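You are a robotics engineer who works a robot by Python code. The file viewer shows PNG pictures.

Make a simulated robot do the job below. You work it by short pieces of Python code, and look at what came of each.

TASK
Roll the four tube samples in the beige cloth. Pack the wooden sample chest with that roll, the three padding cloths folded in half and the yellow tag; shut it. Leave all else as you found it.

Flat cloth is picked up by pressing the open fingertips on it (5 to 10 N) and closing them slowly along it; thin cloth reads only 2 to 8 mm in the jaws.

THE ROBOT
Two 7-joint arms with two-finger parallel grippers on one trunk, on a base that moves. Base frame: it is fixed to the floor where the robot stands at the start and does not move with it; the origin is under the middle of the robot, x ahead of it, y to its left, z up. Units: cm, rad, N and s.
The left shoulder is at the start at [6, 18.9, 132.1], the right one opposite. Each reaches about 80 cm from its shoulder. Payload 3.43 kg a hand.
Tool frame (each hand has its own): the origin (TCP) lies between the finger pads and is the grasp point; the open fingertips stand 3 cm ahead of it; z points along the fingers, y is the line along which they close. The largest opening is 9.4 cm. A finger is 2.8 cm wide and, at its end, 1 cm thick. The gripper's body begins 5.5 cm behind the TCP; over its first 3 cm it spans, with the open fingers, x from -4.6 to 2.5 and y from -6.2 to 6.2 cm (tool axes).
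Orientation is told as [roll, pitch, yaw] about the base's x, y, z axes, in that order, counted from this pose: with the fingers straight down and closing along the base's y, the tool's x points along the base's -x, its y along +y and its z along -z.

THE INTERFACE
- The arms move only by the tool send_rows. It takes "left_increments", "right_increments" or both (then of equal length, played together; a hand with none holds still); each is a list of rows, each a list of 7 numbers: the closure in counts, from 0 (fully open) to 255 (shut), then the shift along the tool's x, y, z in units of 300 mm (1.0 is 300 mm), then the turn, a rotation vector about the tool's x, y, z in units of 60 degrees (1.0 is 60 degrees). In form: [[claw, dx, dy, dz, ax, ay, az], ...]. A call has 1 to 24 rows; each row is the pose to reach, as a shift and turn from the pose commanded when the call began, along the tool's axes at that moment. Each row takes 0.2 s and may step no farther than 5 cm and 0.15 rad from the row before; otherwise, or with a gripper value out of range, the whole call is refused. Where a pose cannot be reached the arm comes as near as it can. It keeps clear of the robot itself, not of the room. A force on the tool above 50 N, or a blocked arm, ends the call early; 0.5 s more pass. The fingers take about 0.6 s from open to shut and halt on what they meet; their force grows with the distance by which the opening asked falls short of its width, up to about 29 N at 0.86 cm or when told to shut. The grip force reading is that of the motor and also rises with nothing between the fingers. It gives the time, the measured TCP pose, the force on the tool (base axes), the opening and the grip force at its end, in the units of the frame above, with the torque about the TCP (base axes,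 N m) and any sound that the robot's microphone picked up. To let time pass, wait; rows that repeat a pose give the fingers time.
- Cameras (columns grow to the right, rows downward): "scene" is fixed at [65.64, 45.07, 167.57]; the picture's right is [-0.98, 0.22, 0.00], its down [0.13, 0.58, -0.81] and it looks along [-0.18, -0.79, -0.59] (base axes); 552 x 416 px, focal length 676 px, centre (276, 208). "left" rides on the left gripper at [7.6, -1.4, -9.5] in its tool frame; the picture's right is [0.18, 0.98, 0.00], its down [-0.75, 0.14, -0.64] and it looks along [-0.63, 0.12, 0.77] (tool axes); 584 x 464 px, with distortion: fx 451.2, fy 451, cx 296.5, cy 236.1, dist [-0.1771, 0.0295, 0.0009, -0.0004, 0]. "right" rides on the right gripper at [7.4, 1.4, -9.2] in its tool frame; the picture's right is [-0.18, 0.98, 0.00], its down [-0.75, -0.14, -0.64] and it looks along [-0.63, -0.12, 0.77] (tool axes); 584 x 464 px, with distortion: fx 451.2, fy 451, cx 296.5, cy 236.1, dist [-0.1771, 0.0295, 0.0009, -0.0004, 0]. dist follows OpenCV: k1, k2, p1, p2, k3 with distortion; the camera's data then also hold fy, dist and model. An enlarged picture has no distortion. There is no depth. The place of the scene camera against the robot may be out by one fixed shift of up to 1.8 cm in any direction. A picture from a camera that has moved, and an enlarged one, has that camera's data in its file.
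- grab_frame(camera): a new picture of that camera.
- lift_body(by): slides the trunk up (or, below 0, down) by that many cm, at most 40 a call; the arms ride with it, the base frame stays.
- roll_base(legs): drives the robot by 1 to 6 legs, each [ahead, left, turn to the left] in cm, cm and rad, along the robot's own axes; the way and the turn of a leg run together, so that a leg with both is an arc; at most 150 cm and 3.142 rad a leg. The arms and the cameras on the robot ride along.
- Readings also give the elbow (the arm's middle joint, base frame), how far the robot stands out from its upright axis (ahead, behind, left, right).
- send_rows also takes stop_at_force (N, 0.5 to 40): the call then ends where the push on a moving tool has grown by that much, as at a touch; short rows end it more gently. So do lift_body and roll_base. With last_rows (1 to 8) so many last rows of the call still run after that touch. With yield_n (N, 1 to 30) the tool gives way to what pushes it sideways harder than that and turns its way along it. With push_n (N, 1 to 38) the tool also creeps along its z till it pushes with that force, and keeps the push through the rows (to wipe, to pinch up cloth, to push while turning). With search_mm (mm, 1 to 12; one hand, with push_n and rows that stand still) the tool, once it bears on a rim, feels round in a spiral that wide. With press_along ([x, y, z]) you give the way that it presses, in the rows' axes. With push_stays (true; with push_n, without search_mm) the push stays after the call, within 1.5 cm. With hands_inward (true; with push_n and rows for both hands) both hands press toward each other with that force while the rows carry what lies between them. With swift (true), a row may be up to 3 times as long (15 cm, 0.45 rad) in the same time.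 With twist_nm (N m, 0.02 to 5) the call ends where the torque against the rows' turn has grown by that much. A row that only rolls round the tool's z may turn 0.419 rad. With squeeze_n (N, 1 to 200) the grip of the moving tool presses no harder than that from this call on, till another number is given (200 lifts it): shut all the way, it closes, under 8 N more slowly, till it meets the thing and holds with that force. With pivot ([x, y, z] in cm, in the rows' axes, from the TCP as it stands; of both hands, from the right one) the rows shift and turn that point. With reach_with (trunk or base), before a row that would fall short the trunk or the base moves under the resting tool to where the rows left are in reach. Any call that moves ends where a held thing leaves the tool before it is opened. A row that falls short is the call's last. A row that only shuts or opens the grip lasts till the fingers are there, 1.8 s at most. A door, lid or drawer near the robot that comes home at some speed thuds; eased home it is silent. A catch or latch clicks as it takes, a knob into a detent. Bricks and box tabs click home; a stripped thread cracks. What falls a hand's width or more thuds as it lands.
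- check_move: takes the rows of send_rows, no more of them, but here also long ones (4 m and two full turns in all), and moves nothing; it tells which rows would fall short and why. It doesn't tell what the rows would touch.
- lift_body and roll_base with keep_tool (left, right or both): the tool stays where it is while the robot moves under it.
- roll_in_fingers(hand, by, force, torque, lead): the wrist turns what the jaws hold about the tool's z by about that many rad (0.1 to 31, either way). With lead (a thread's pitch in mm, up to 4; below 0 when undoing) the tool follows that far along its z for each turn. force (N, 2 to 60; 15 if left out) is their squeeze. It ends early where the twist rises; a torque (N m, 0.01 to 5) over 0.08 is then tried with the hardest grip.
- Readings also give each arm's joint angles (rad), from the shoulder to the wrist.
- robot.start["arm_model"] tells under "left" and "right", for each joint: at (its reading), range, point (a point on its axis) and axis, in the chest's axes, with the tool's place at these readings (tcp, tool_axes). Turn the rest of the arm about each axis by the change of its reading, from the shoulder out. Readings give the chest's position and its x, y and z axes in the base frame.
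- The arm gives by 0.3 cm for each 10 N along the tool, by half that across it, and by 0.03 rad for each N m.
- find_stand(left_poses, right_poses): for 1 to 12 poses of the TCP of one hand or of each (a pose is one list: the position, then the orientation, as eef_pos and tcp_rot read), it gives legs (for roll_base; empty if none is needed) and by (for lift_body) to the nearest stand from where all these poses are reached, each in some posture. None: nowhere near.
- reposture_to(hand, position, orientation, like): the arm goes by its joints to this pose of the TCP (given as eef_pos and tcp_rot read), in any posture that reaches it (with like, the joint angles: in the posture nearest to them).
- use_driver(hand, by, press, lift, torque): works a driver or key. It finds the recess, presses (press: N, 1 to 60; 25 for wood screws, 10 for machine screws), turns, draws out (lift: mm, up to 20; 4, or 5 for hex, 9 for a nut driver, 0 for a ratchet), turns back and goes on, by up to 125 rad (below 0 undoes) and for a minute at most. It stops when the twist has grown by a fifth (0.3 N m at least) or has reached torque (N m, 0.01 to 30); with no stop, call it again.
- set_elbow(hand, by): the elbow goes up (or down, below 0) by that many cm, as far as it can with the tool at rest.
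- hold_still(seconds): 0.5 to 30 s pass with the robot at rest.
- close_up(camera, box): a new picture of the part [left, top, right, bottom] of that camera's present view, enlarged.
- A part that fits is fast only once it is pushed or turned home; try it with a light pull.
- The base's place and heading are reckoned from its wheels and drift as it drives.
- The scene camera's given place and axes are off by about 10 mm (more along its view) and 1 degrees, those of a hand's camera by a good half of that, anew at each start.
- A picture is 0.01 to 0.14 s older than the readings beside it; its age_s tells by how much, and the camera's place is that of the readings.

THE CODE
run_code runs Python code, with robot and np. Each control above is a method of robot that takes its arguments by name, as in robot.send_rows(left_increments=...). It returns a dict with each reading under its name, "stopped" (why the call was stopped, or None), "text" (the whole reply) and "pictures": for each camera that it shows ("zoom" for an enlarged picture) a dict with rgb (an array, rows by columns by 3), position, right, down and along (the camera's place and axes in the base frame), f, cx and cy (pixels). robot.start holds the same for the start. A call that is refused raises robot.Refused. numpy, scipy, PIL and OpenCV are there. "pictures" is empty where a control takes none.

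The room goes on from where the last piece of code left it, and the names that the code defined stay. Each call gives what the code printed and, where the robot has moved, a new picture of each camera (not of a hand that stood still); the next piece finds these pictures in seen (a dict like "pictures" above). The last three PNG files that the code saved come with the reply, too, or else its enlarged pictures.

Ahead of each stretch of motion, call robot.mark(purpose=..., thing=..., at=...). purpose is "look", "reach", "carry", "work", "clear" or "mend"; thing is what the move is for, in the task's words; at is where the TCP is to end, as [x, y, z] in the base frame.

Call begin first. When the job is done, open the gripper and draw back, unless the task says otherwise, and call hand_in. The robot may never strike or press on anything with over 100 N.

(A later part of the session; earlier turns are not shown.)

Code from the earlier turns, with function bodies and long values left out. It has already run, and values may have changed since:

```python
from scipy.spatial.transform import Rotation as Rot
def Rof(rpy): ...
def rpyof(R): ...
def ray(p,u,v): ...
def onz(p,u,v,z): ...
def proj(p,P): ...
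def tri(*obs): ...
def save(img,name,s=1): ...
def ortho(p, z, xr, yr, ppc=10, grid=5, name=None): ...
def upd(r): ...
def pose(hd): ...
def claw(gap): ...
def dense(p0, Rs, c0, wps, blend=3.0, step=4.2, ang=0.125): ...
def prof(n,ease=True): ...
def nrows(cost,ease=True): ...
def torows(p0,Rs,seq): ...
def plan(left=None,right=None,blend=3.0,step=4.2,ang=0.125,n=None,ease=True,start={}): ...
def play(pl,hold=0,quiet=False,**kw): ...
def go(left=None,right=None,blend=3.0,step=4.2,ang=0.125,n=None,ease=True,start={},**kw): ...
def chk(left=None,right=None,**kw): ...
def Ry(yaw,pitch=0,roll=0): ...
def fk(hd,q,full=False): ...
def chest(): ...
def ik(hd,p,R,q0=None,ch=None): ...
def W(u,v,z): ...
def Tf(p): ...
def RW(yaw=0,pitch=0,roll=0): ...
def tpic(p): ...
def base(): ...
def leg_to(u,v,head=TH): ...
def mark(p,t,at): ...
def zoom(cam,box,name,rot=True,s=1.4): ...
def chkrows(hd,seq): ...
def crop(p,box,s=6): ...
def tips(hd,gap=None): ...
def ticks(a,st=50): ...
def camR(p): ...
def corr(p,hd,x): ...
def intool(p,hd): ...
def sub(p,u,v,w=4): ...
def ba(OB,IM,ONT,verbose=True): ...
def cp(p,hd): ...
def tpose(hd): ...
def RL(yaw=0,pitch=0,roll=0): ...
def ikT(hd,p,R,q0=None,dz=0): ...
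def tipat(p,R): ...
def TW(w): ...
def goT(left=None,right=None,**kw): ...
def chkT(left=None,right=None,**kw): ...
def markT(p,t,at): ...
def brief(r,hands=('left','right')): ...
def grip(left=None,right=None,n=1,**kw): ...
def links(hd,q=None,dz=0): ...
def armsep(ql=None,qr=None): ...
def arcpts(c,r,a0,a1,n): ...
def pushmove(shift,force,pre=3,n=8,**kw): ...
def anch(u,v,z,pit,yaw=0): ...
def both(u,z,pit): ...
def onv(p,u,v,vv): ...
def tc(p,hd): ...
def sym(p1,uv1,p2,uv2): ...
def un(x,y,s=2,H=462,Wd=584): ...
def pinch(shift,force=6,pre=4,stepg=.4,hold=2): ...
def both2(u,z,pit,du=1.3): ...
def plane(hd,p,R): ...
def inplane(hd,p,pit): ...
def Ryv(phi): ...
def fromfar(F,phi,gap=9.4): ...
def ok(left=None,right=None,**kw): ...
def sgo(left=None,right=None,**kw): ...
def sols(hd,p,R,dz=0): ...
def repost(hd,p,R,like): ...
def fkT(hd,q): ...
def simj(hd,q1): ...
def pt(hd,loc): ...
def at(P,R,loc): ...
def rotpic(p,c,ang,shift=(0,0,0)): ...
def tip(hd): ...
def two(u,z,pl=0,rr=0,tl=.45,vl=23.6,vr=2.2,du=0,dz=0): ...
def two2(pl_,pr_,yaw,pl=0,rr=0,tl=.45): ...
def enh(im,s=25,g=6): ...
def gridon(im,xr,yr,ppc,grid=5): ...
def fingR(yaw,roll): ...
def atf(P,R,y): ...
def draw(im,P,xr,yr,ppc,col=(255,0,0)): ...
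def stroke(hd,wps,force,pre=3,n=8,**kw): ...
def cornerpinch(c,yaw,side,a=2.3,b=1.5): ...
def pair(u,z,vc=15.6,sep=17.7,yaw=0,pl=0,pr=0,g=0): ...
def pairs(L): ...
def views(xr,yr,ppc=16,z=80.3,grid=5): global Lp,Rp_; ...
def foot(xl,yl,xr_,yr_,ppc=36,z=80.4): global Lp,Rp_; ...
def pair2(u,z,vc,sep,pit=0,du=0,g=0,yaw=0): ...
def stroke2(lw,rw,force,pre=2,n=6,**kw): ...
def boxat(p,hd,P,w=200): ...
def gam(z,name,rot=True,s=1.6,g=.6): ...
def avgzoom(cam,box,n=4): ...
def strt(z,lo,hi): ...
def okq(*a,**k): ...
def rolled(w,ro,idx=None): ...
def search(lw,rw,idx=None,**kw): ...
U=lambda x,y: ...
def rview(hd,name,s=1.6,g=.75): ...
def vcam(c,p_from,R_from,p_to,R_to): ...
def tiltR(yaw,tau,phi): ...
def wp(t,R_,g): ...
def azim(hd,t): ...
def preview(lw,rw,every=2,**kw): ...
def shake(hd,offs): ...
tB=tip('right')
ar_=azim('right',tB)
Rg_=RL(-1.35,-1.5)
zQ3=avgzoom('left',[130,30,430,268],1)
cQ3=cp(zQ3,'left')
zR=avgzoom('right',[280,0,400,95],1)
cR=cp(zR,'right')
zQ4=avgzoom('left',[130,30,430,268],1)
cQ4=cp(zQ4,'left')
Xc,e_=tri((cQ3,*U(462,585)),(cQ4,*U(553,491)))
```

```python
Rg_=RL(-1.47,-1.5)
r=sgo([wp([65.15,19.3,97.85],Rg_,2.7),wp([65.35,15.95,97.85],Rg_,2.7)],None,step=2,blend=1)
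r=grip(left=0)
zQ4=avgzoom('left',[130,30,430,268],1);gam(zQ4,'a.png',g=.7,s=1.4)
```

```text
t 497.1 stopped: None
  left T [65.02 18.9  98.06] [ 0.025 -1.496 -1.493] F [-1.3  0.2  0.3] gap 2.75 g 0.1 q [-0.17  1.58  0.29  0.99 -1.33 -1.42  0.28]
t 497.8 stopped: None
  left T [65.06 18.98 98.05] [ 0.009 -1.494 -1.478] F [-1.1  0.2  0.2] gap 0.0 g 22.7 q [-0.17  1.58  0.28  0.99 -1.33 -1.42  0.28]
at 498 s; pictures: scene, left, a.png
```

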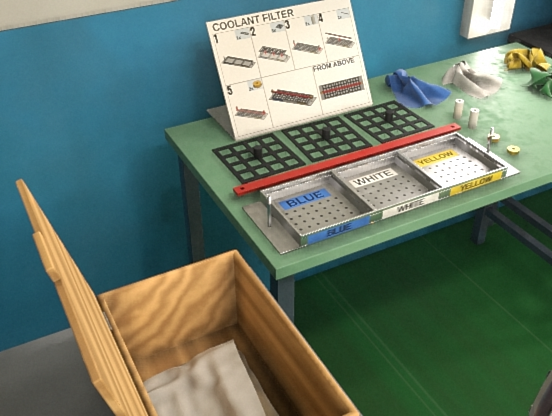

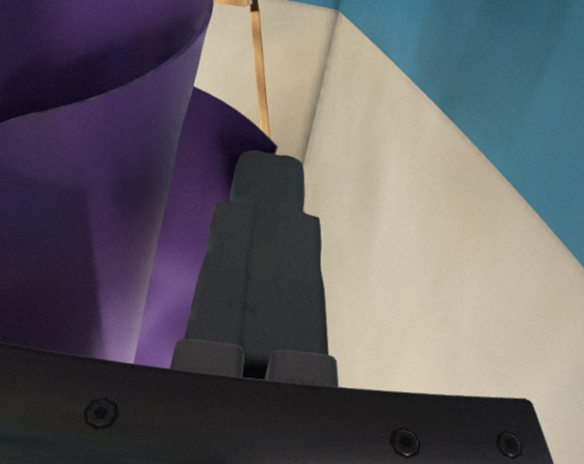

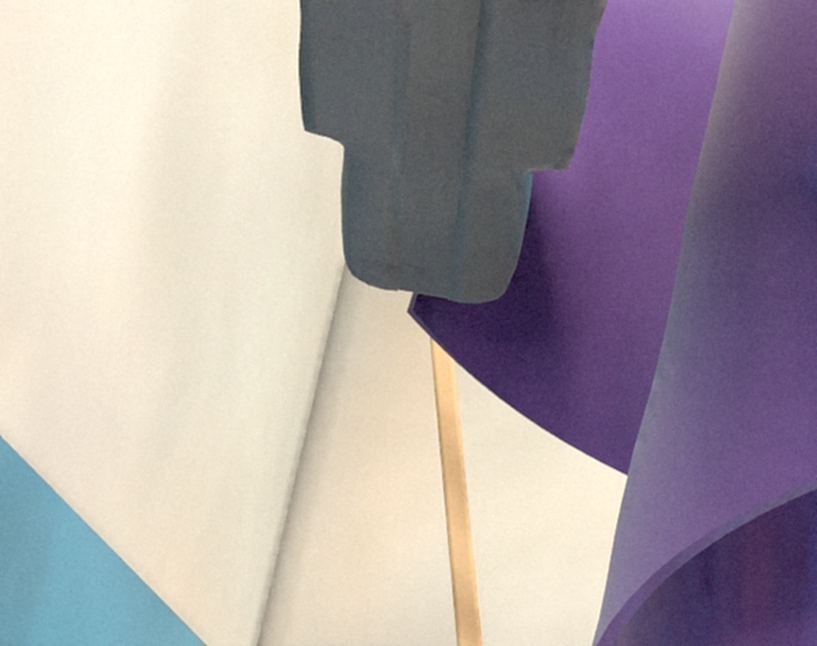

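```python
cQ5=cp(zQ4,'left');U14=lambda x,y:un(x,y,1.4)
for xy,zz in (((412,312),96.55),((500,405),96.3),((625,473),96)): print(onz(cQ5,*U14(*xy),zz).round(1))
markT('mend','second corner of the purple padding cloth',tipat([65.1,19.3,97.85],Rg_))
r=sgo([wp([65.1,19.3,97.85],Rg_,3.2)],None,step=2)
r=upd(robot.hold_still(seconds=0.8))
zQ6=avgzoom('left',[130,30,430,268],1);cQ6=cp(zQ6,'left');gam(zQ6,'a.png',g=.7,s=1.8)
zR=avgzoom('right',[270,0,430,127],1);gam(zR,'b.png',g=.9,s=1.4);cR=cp(zR,'right')
```

```text
[65.8 15.2 96.6]
[64.7 13.  96.3]
[62.9 11.9 96. ]
t 498.8 stopped: None
  left T [64.81 22.29 98.03] [-0.068 -1.501 -1.401] F [-1.  -0.3  0.4] gap 3.2 g 0.0 q [-0.09  1.57  0.3   1.   -1.4  -1.45  0.27]
at 500 s; pictures: scene, left, a.png, b.png
```

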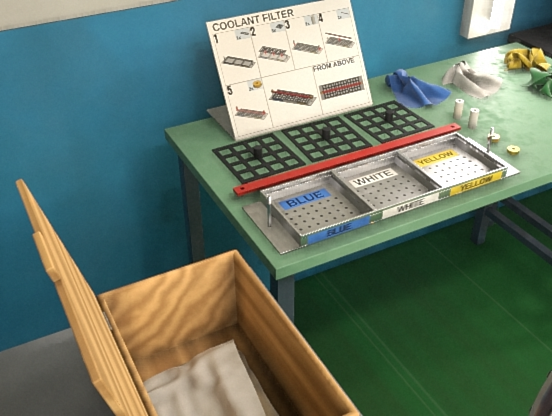

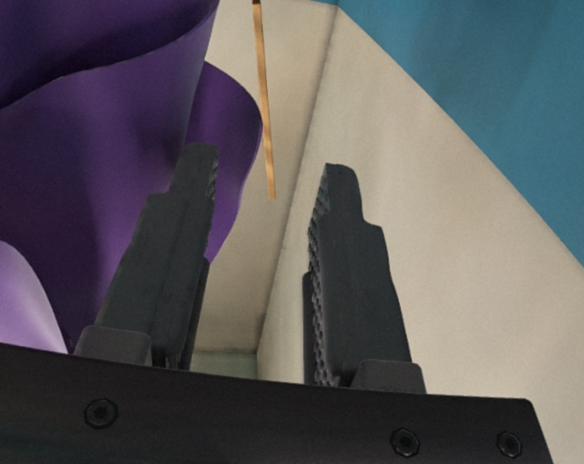

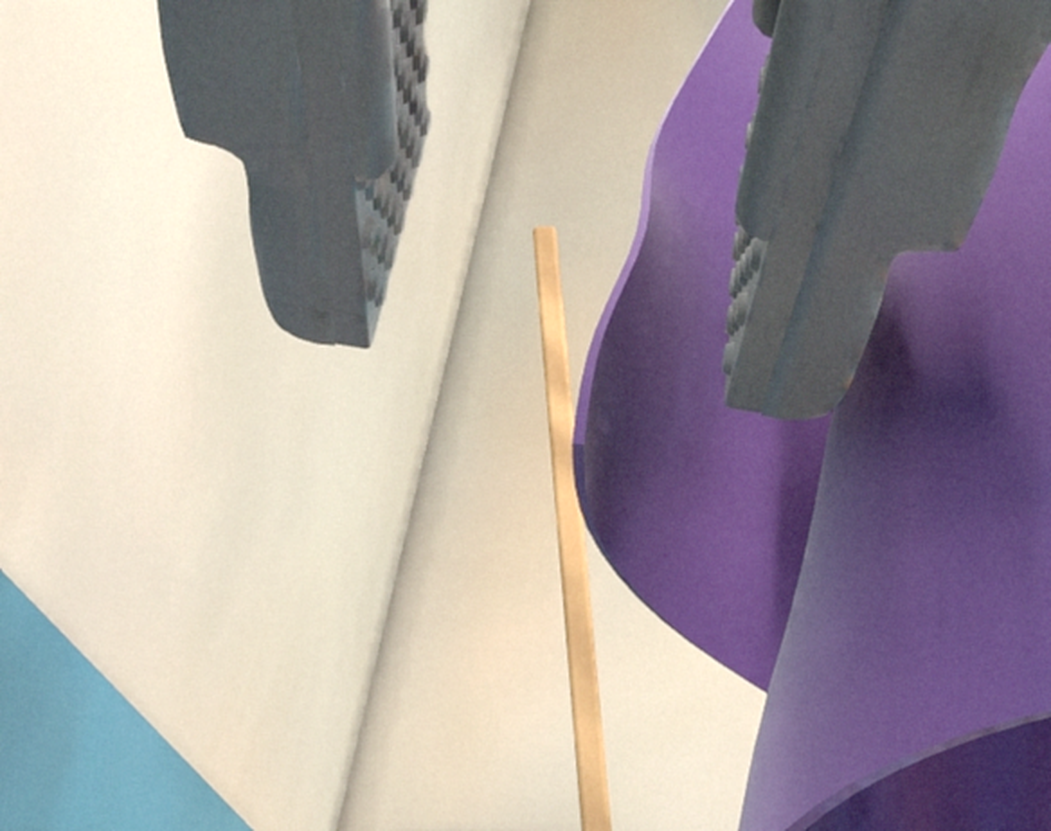

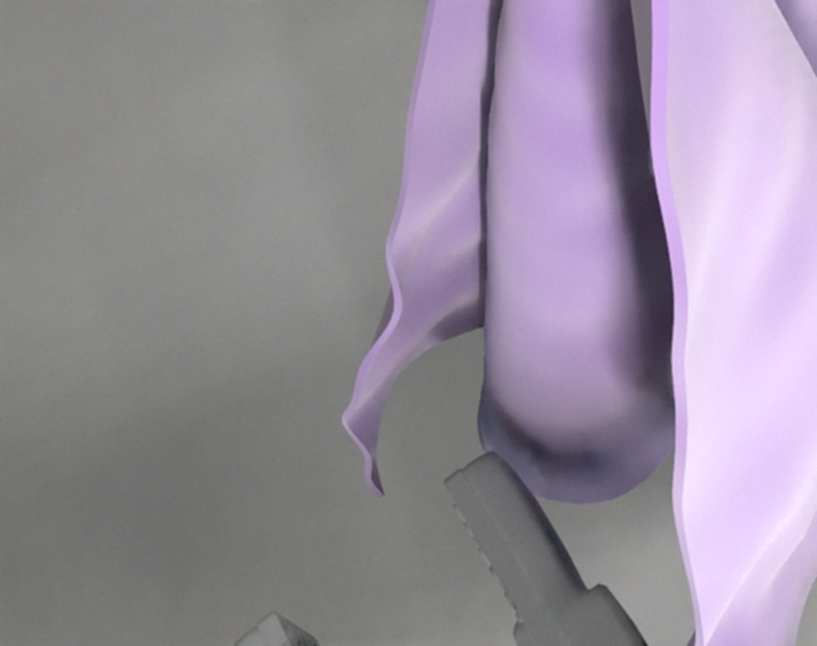

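```python
Rg_=RL(-1.7,-1.5)
r=sgo([wp([66.0,19.7,97.85],Rg_,2.0)],None,step=2)
r=upd(robot.hold_still(seconds=0.8))
zQ6=avgzoom('left',[130,30,430,268],1);cQ6=cp(zQ6,'left');gam(zQ6,'a.png',g=.7,s=1.4)
zR=avgzoom('right',[270,0,430,127],1);gam(zR,'b.png',g=.9,s=1.4);cR=cp(zR,'right')
```

```text
t 501.4 stopped: None
  left T [66.37 22.73 98.09] [ 0.019 -1.497 -1.722] F [-0.8 -0.3  0. ] gap 2.01 g 0.2 q [-0.07  1.8   0.09  0.69 -1.66 -1.54  0.56]
at 502 s; pictures: scene, left, a.png, b.png
```

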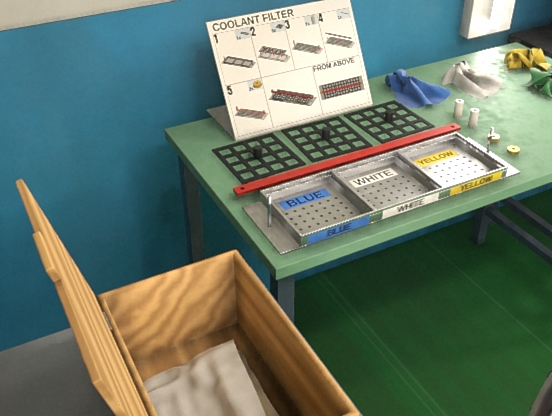

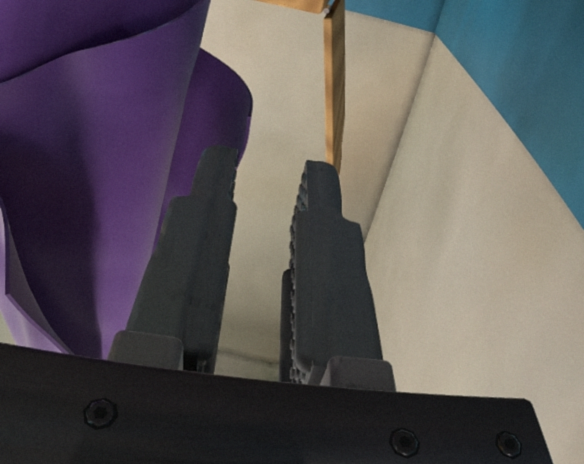

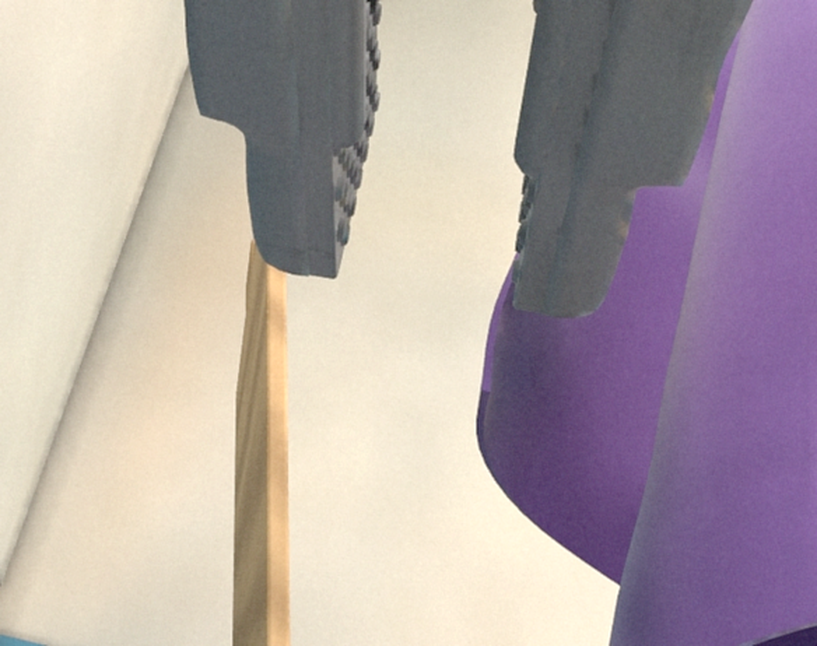

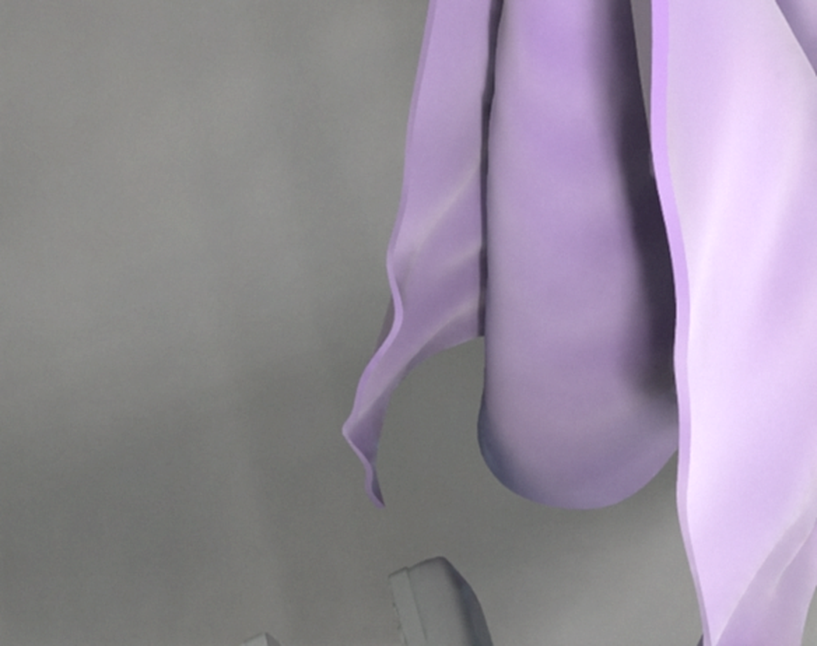

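```python
p_,R_=tpose('left')
for xy,zz in (((486,392),96.55),((482,450),96.35),((520,515),96.2),((511,270),98.3)):
    X_=onz(cQ6,*U14(*xy),zz);print(X_.round(2),(R_.T@(X_-p_)).round(2))
```

```text
[64.87 16.86 96.55] [ 1.08 -0.74  6.1 ]
[64.53 15.02 96.35] [ 1.14 -0.85  7.97]
[63.37 12.69 96.2 ] [ 1.11 -1.69 10.44]
[64.8  17.29 98.3 ] [-0.63 -0.86  5.55]
at 502 s; pictures: none, as the robot has not moved
```

```python
markT('reach','second corner of the purple padding cloth',p_+R_@[0,-.4,5.2])
r=sgo([(p_+R_@[0,-.35,1.2],Rg_,2.0),(p_+R_@[0,-.42,5.2],Rg_,2.0)],None,step=1.6,blend=.5)
zQ6=avgzoom('left',[130,30,430,268],1);cQ6=cp(zQ6,'left');gam(zQ6,'a.png',g=.7,s=1.4)
zR=avgzoom('right',[270,0,430,127],1);gam(zR,'b.png',g=.9,s=1.4);cR=cp(zR,'right')
```

```text
t 503.8 stopped: None
  left T [65.25 17.54 97.71] [ 0.03  -1.497 -1.729] F [-1.2  0.   0.1] gap 2.01 g 0.0 q [-0.18  1.79  0.1   0.7  -1.56 -1.48  0.54]
at 504 s; pictures: scene, left, a.png, b.png
```

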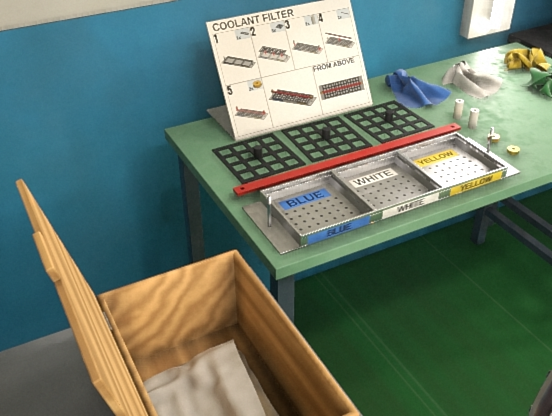

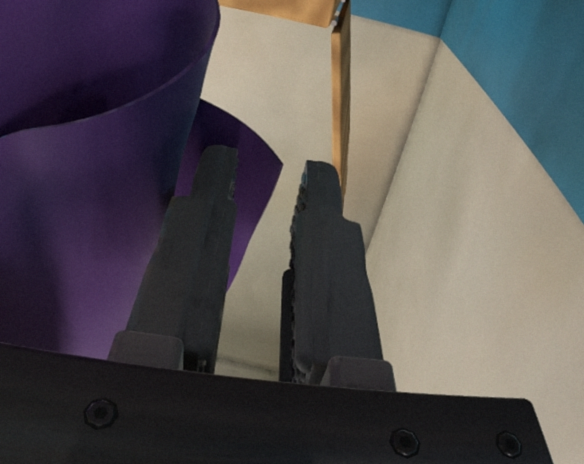

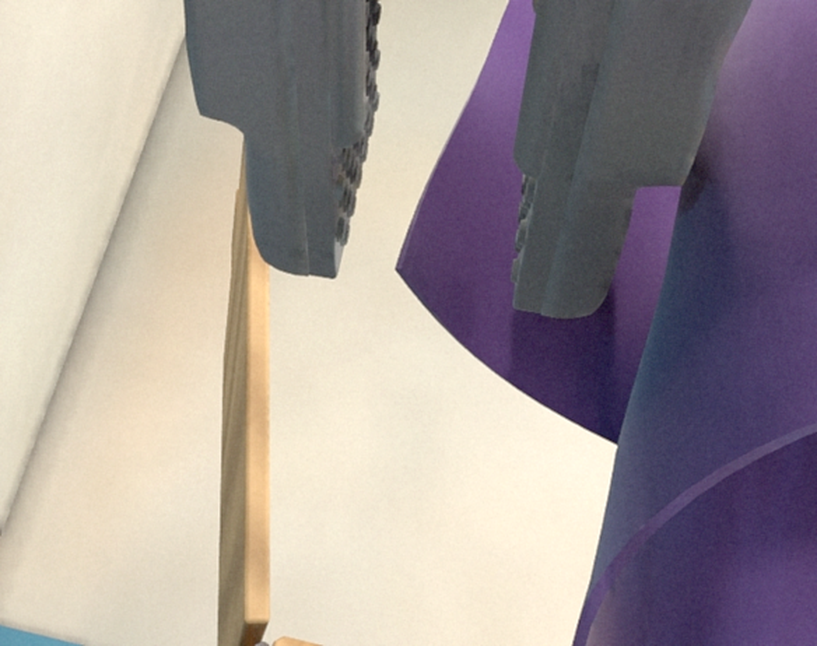

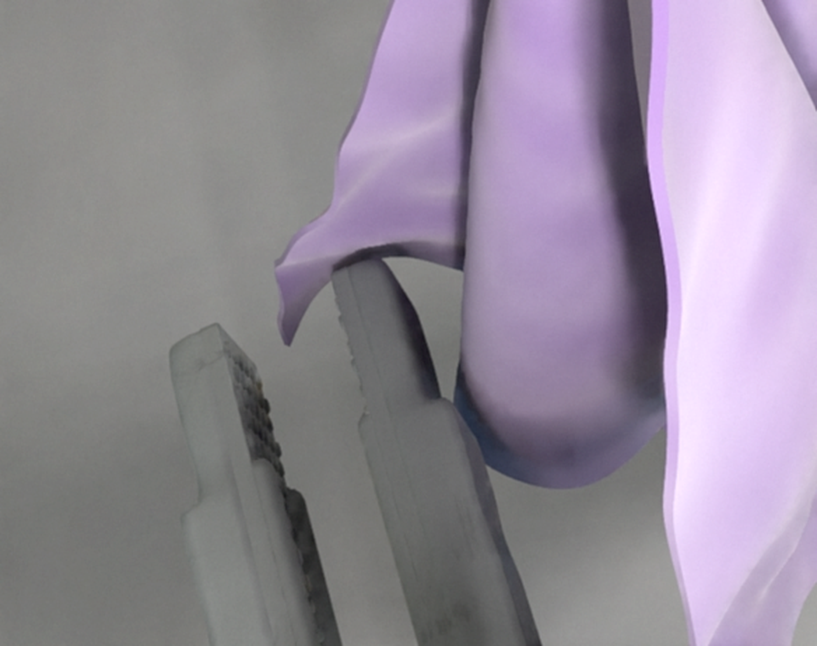

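```python
p_,R_=tpose('left')
r=sgo([(p_+R_@[0,-.85,.4],Rg_,0)],None,n=5,hold=2)
zQ6=avgzoom('left',[130,30,430,268],1);cQ6=cp(zQ6,'left');gam(zQ6,'a.png',g=.7,s=1.4)
zR=avgzoom('right',[270,0,430,127],1);gam(zR,'b.png',g=.9,s=1.4);cR=cp(zR,'right')
```

```text
t 505.5 stopped: None
  left T [64.44 17.31 97.7 ] [ 0.03  -1.506 -1.727] F [-1.1 -0.2  0.3] gap 0.0 g 0.0 q [-0.19  1.76  0.14  0.74 -1.55 -1.48  0.5 ]
at 506 s; pictures: scene, left, a.png, b.png
```

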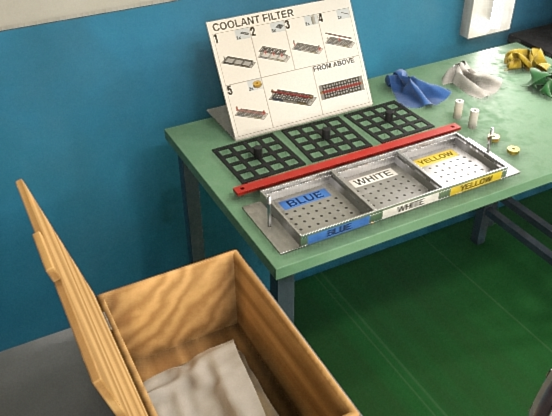

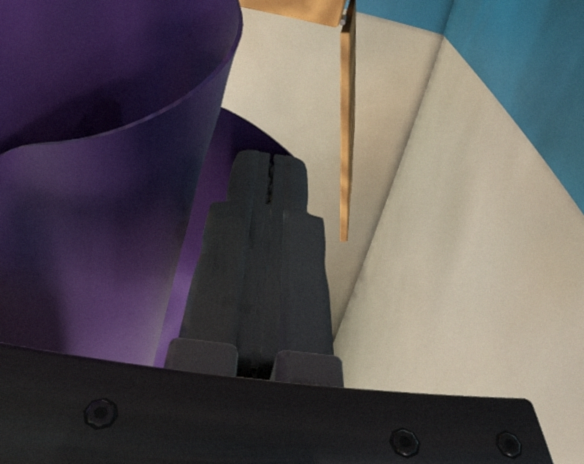

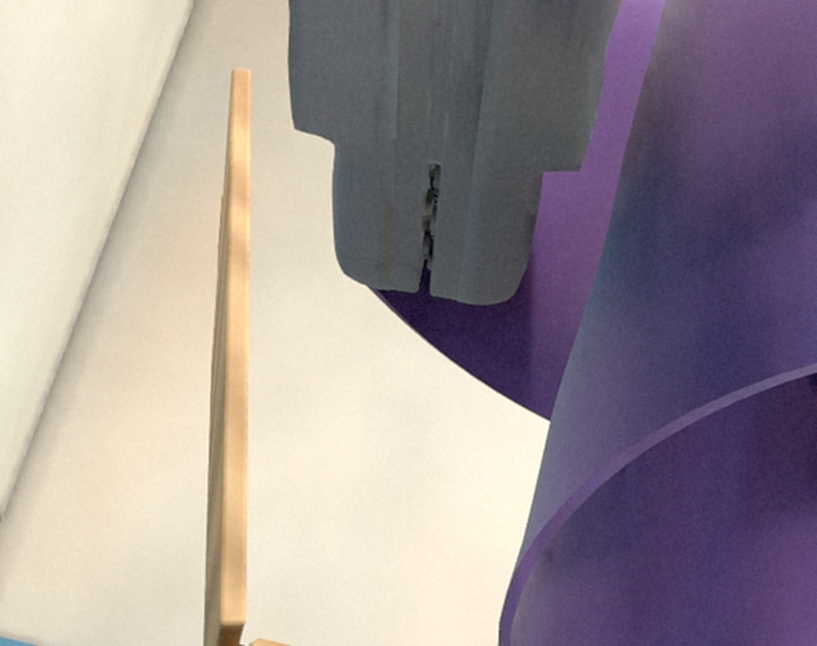

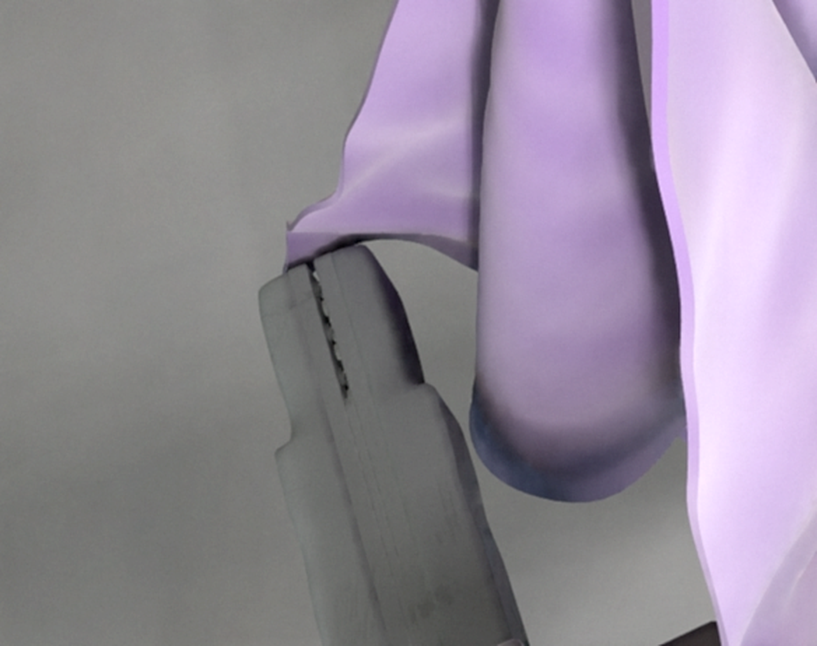

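```python
Rg_=RL(-1.68,-1.5)
markT('mend','second corner of the purple padding cloth',tipat([66.3,24.3,97.6],Rg_))
r=sgo([wp([65.5,19,97.6],Rg_,2.0),wp([66.3,24.3,97.6],Rg_,2.2)],[wp(tB,tiltR(-1.85,.1,ar_),0),wp(tB,tiltR(-1.35,.1,ar_),0)],step=2.5,ang=.09)
r=upd(robot.hold_still(seconds=1.0))
zQ6=avgzoom('left',[130,30,430,268],1);cQ6=cp(zQ6,'left');gam(zQ6,'a.png',g=.7,s=1.4)
zR=avgzoom('right',[270,0,430,127],1);gam(zR,'b.png',g=.9,s=1.4);cR=cp(zR,'right')
```

```text
t 508.1 stopped: None
  left T [66.56 27.37 97.77] [ 0.01  -1.497 -1.692] F [-1.4 -0.   0.1] gap 2.31 g 0.1 q [ 0.03  1.8   0.1   0.69 -1.73 -1.58  0.55]
  right T [ 57.63  20.03 125.43] [ 0.101  0.007 -1.35 ] F [-0.3 -0.1  0.1] gap 0.2 g 28.7 q [-0.32  0.25  0.11  1.96 -0.    0.72  1.68]
at 510 s; pictures: scene, right, left, a.png, b.png
```

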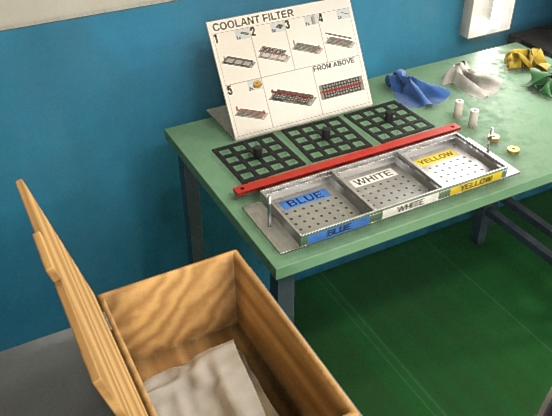

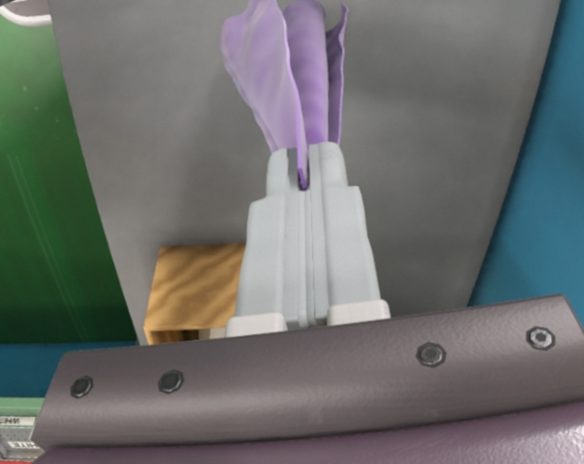

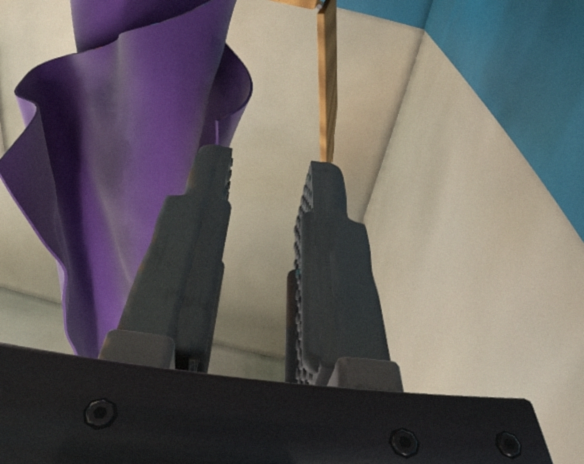

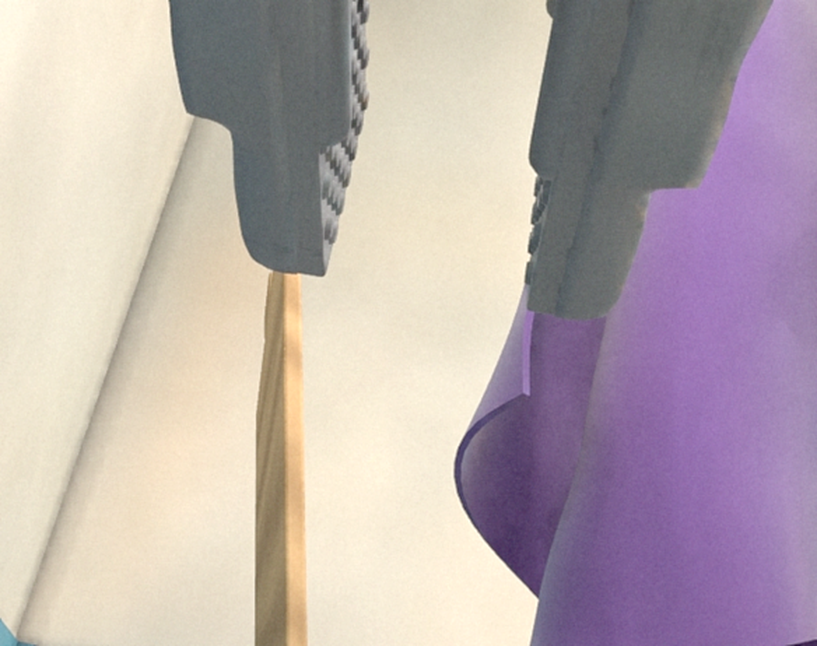

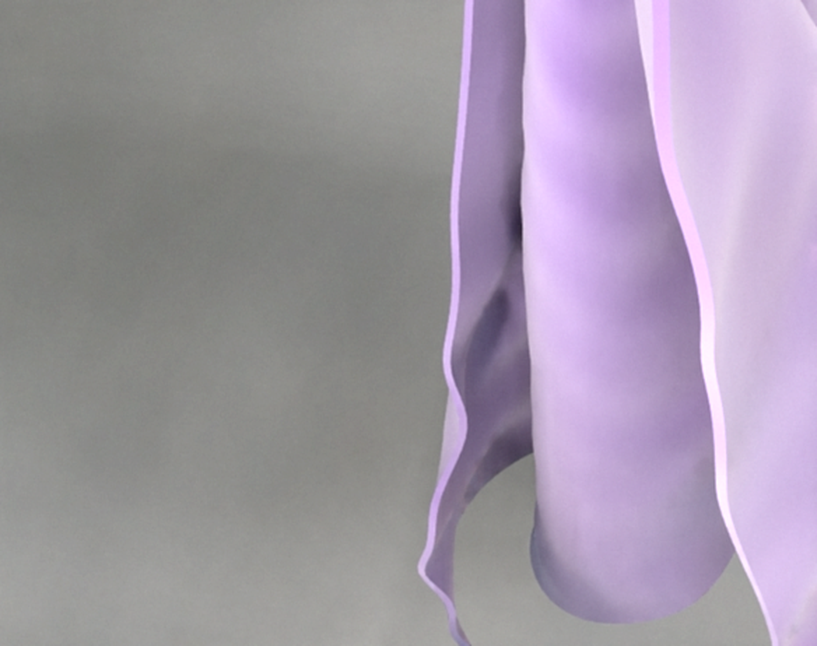

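```python
RB3=Rot.from_rotvec(-.1*np.array([-np.sin(ar_),np.cos(ar_),0])).as_matrix()@RL(-1.45,.5)
rw=[wp(tB+[0,-1,0],RB3,0)]
preview(None,rw,ang=.09)
r=sgo(None,rw,ang=.09)
r=upd(robot.hold_still(seconds=1.0))
zQ6=avgzoom('left',[30,0,430,318],1);cQ6=cp(zQ6,'left');gam(zQ6,'a.png',g=.7,s=1.4)
Rp_=rview('right','b.png')
```

```text
0 d 26.6 sep 28.4 [ 0.03  1.8   0.1   0.69 -1.73 -1.58  0.55] [-0.29  0.25  0.11  1.96  0.06  0.72  1.6 ]
2 d 26.6 sep 29.1 [ 0.03  1.8   0.1   0.69 -1.73 -1.58  0.55] [-0.18  0.24  0.13  1.97  0.3   0.72  1.35]
4 d 26.7 sep 29.8 [ 0.03  1.8   0.1   0.69 -1.73 -1.58  0.55] [-0.07  0.25  0.15  1.97  0.53  0.77  1.09]
6 d 26.8 sep 30.2 [ 0.03  1.8   0.1   0.69 -1.73 -1.58  0.55] [0.02 0.27 0.18 1.96 0.69 0.84 0.91]
7 d 26.8 sep 30.2 [ 0.03  1.8   0.1   0.69 -1.73 -1.58  0.55] [0.04 0.27 0.19 1.95 0.72 0.86 0.87]
ok True
t 512.4 stopped: None
  right T [ 57.81  17.55 125.06] [ 0.113  0.516 -1.399] F [-0.3  1.4  0.4] gap 0.2 g 29.4 q [0.04 0.26 0.18 1.96 0.73 0.86 0.87]
at 514 s; pictures: scene, right, a.png, b.png
```

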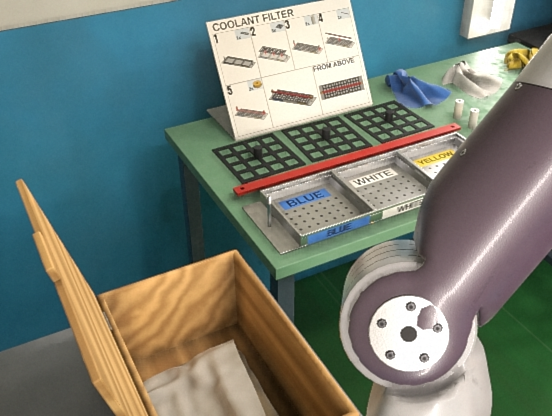

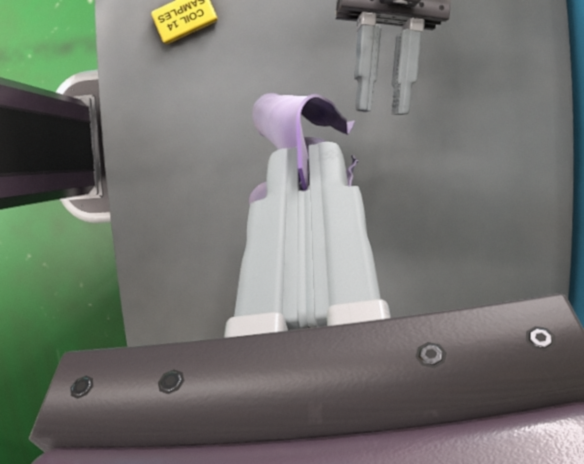

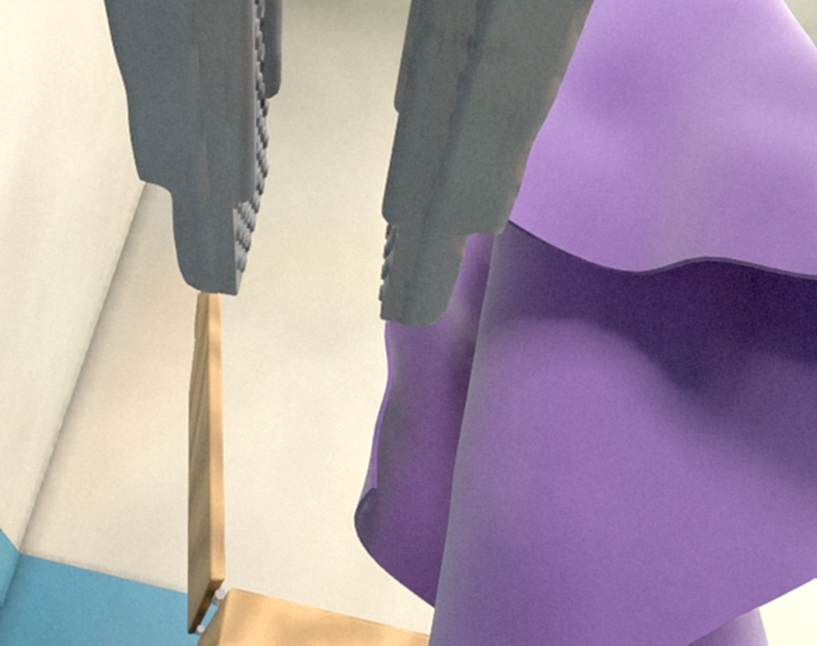

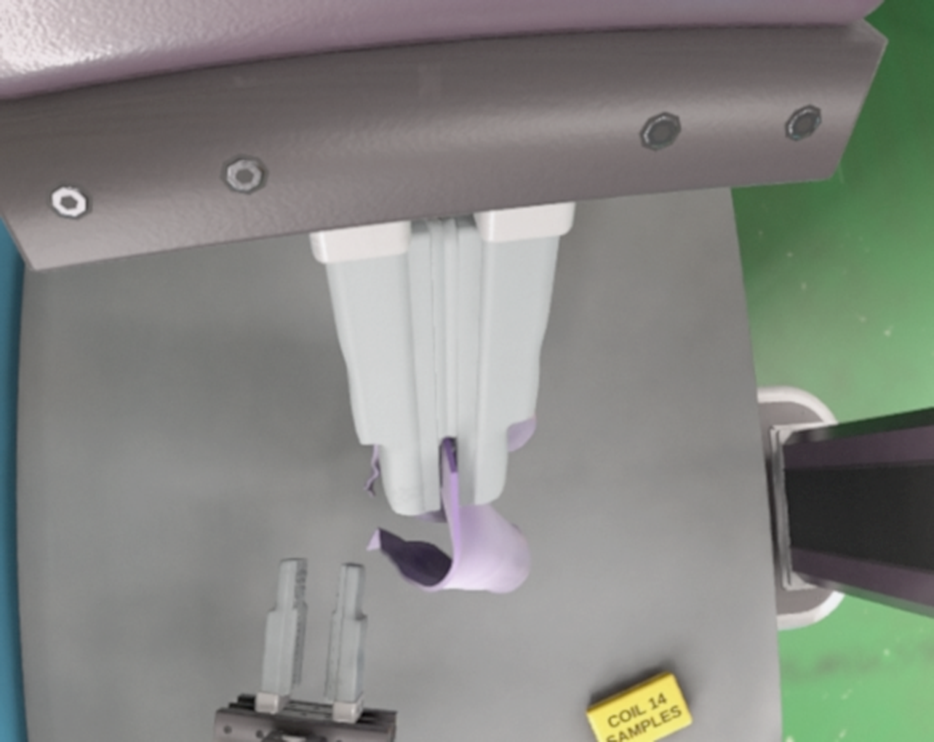

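```python
zR=avgzoom('right',[280,80,430,199],1);gam(zR,'b.png',g=.9,s=1.6);cR=cp(zR,'right')
zQ7=avgzoom('left',[130,0,330,159],2);cQ7=cp(zQ7,'left');gam(zQ7,'a.png',g=.6,s=1.6)
```

```text
at 516 s; pictures: b.png, a.png
```

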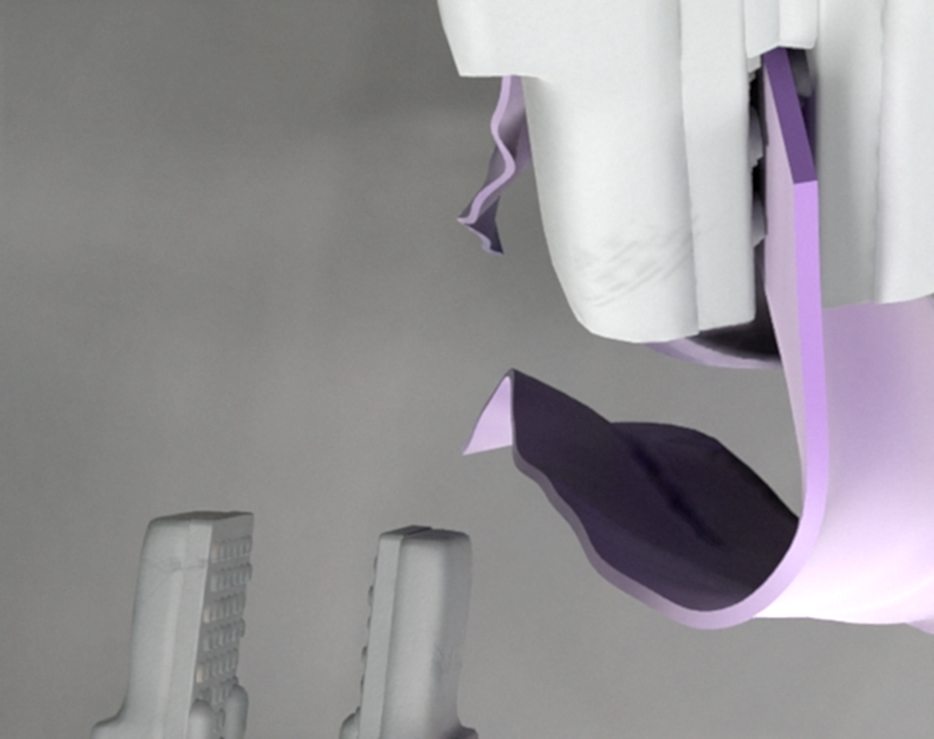

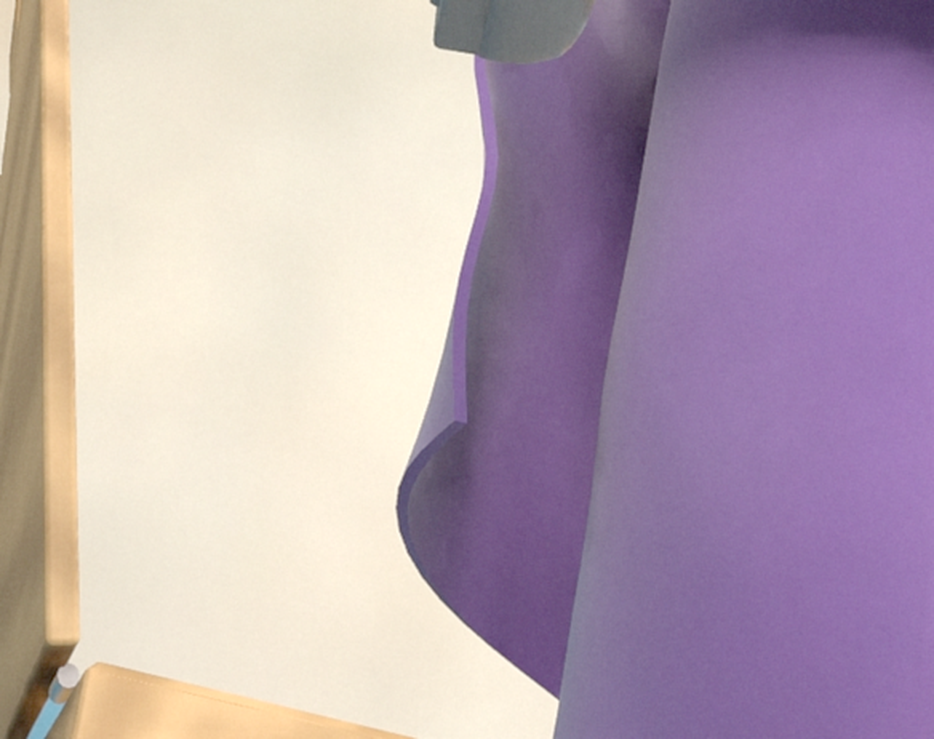

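```python
U16=lambda x,y:un(x,y,1.6)
p_,R_=tpose('left');ft=pt('left',[-1.3,-1.15,3]);fo=pt('left',[-1.3,1.15,3])
off=(ft-onz(cR,*U16(380,535),ft[2])+fo-onz(cR,*U16(252,513),fo[2]))/2;print('off',off.round(2))
cRo=dict(cR);cRo['position']=np.array(cR['position'])+off
Xc,e_=tri((cRo,*U16(500,252)),(cQ7,*U16(461,420)));print(Xc.round(2),e_,(R_.T@(Xc-p_)).round(2))
for xy,dz_ in (((402,505),-.25),((440,595),-.4)): X_=onz(cQ7,*U16(*xy),Xc[2]+dz_);print((R_.T@(X_-p_)).round(2))
for zz in (97.5,98.5): X_=onz(cRo,*U16(465,453),zz);print('C4',(R_.T@(X_-p_)).round(2))
print(onz(cQ6,*U14(640,271),98),onz(cQ6,*U14(512,222),98))
```

```text
off [1.26 0.99 0.  ]
[64.01 20.5  94.64] [0.02, 0.02] [ 2.59 -1.81  7.27]
[ 2.67 -1.56  9.65]
[ 2.6  -2.26 12.69]
C4 [-0.04 -1.88  4.12]
C4 [-1.04 -2.01  4.12]
[60.787 24.757 98.   ] [63.337 25.433 98.   ]
at 516 s; pictures: none, as the robot has not moved
```

```python
markT('reach','second corner of the purple padding cloth',p_+R_@[1.4,-1.2,6.3])
r=sgo([(p_+R_@[1.4,-1.2,.3],Rg_,1.9),(p_+R_@[1.4,-1.2,6.3],Rg_,1.9)],None,step=1.7,blend=.3)
zQ7=avgzoom('left',[150,50,400,249],1);cQ7=cp(zQ7,'left');gam(zQ7,'a.png',g=.6,s=1.4)
zR=avgzoom('right',[280,80,430,199],1);gam(zR,'b.png',g=.9,s=1.4);cR=cp(zR,'right')
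```

```text
t 518.1 stopped: None
  left T [64.77 21.25 95.94] [-0.05  -1.506 -1.631] F [-1.1 -0.2  0.3] gap 1.9 g 0.1 q [-0.1   1.84  0.12  0.68 -1.61 -1.52  0.51]
at 519 s; pictures: scene, left, a.png, b.png
```

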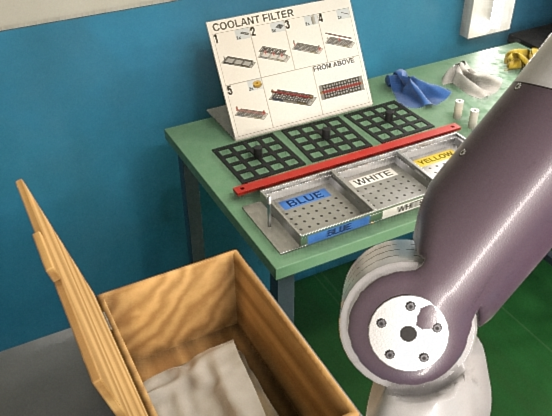

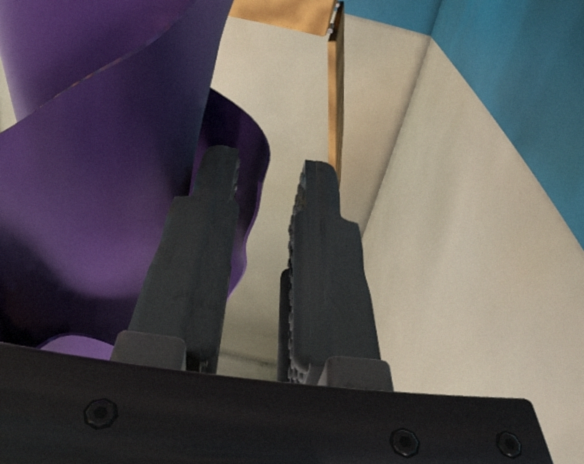

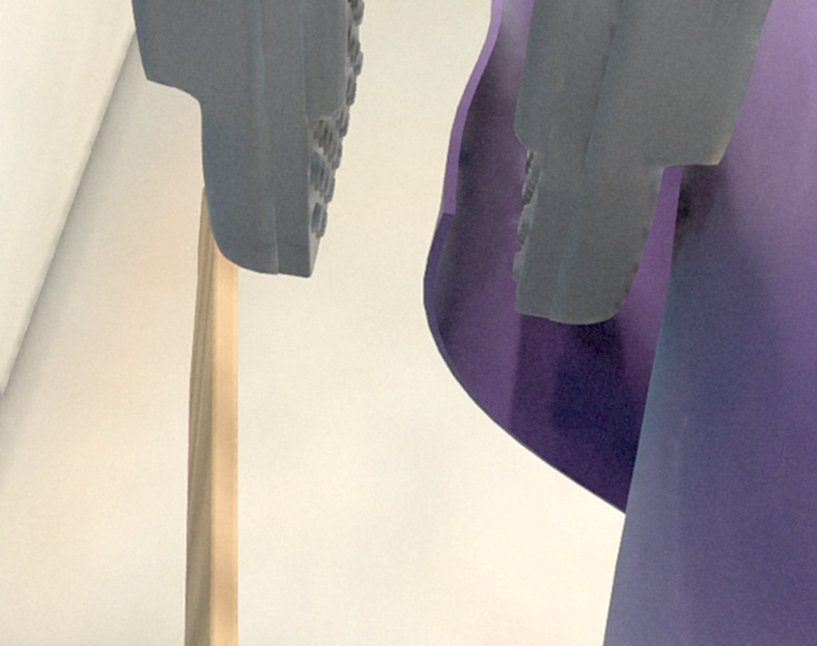

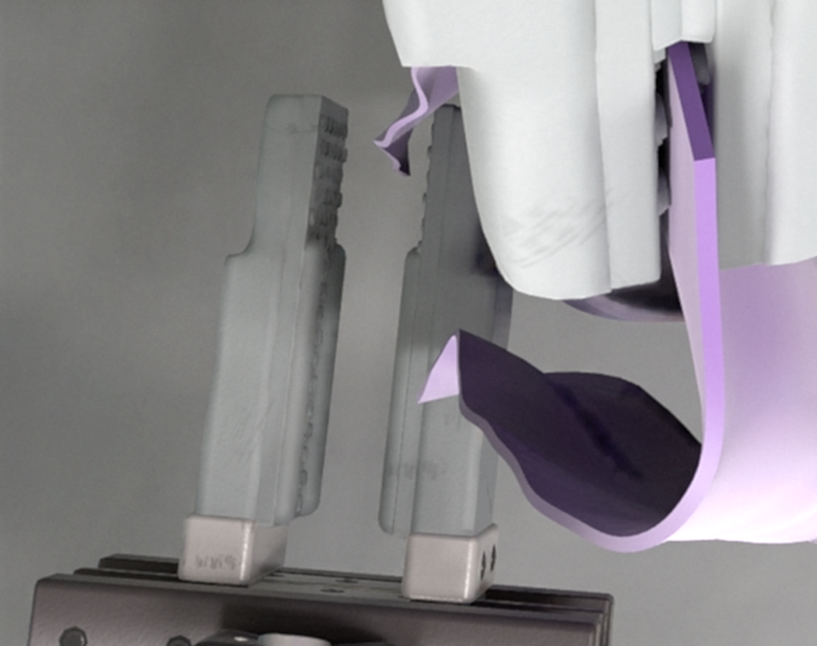

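```python
p_,R_=tpose('left')
r=sgo([(p_+R_@[0,0,.5],Rg_,0)],None,n=4,hold=3)
zQ7=avgzoom('left',[150,50,400,249],1);gam(zQ7,'a.png',g=.6,s=1.4)
zR=avgzoom('right',[280,80,430,199],1);gam(zR,'b.png',g=.9,s=1.4)
```

```text
t 520.7 stopped: None
  left T [64.73 20.76 95.89] [ 0.017 -1.497 -1.698] F [-1.1 -0.2  0.2] gap 0.17 g 29.1 q [-0.11  1.82  0.13  0.69 -1.6  -1.5   0.5 ]
at 521 s; pictures: scene, left, a.png, b.png
```

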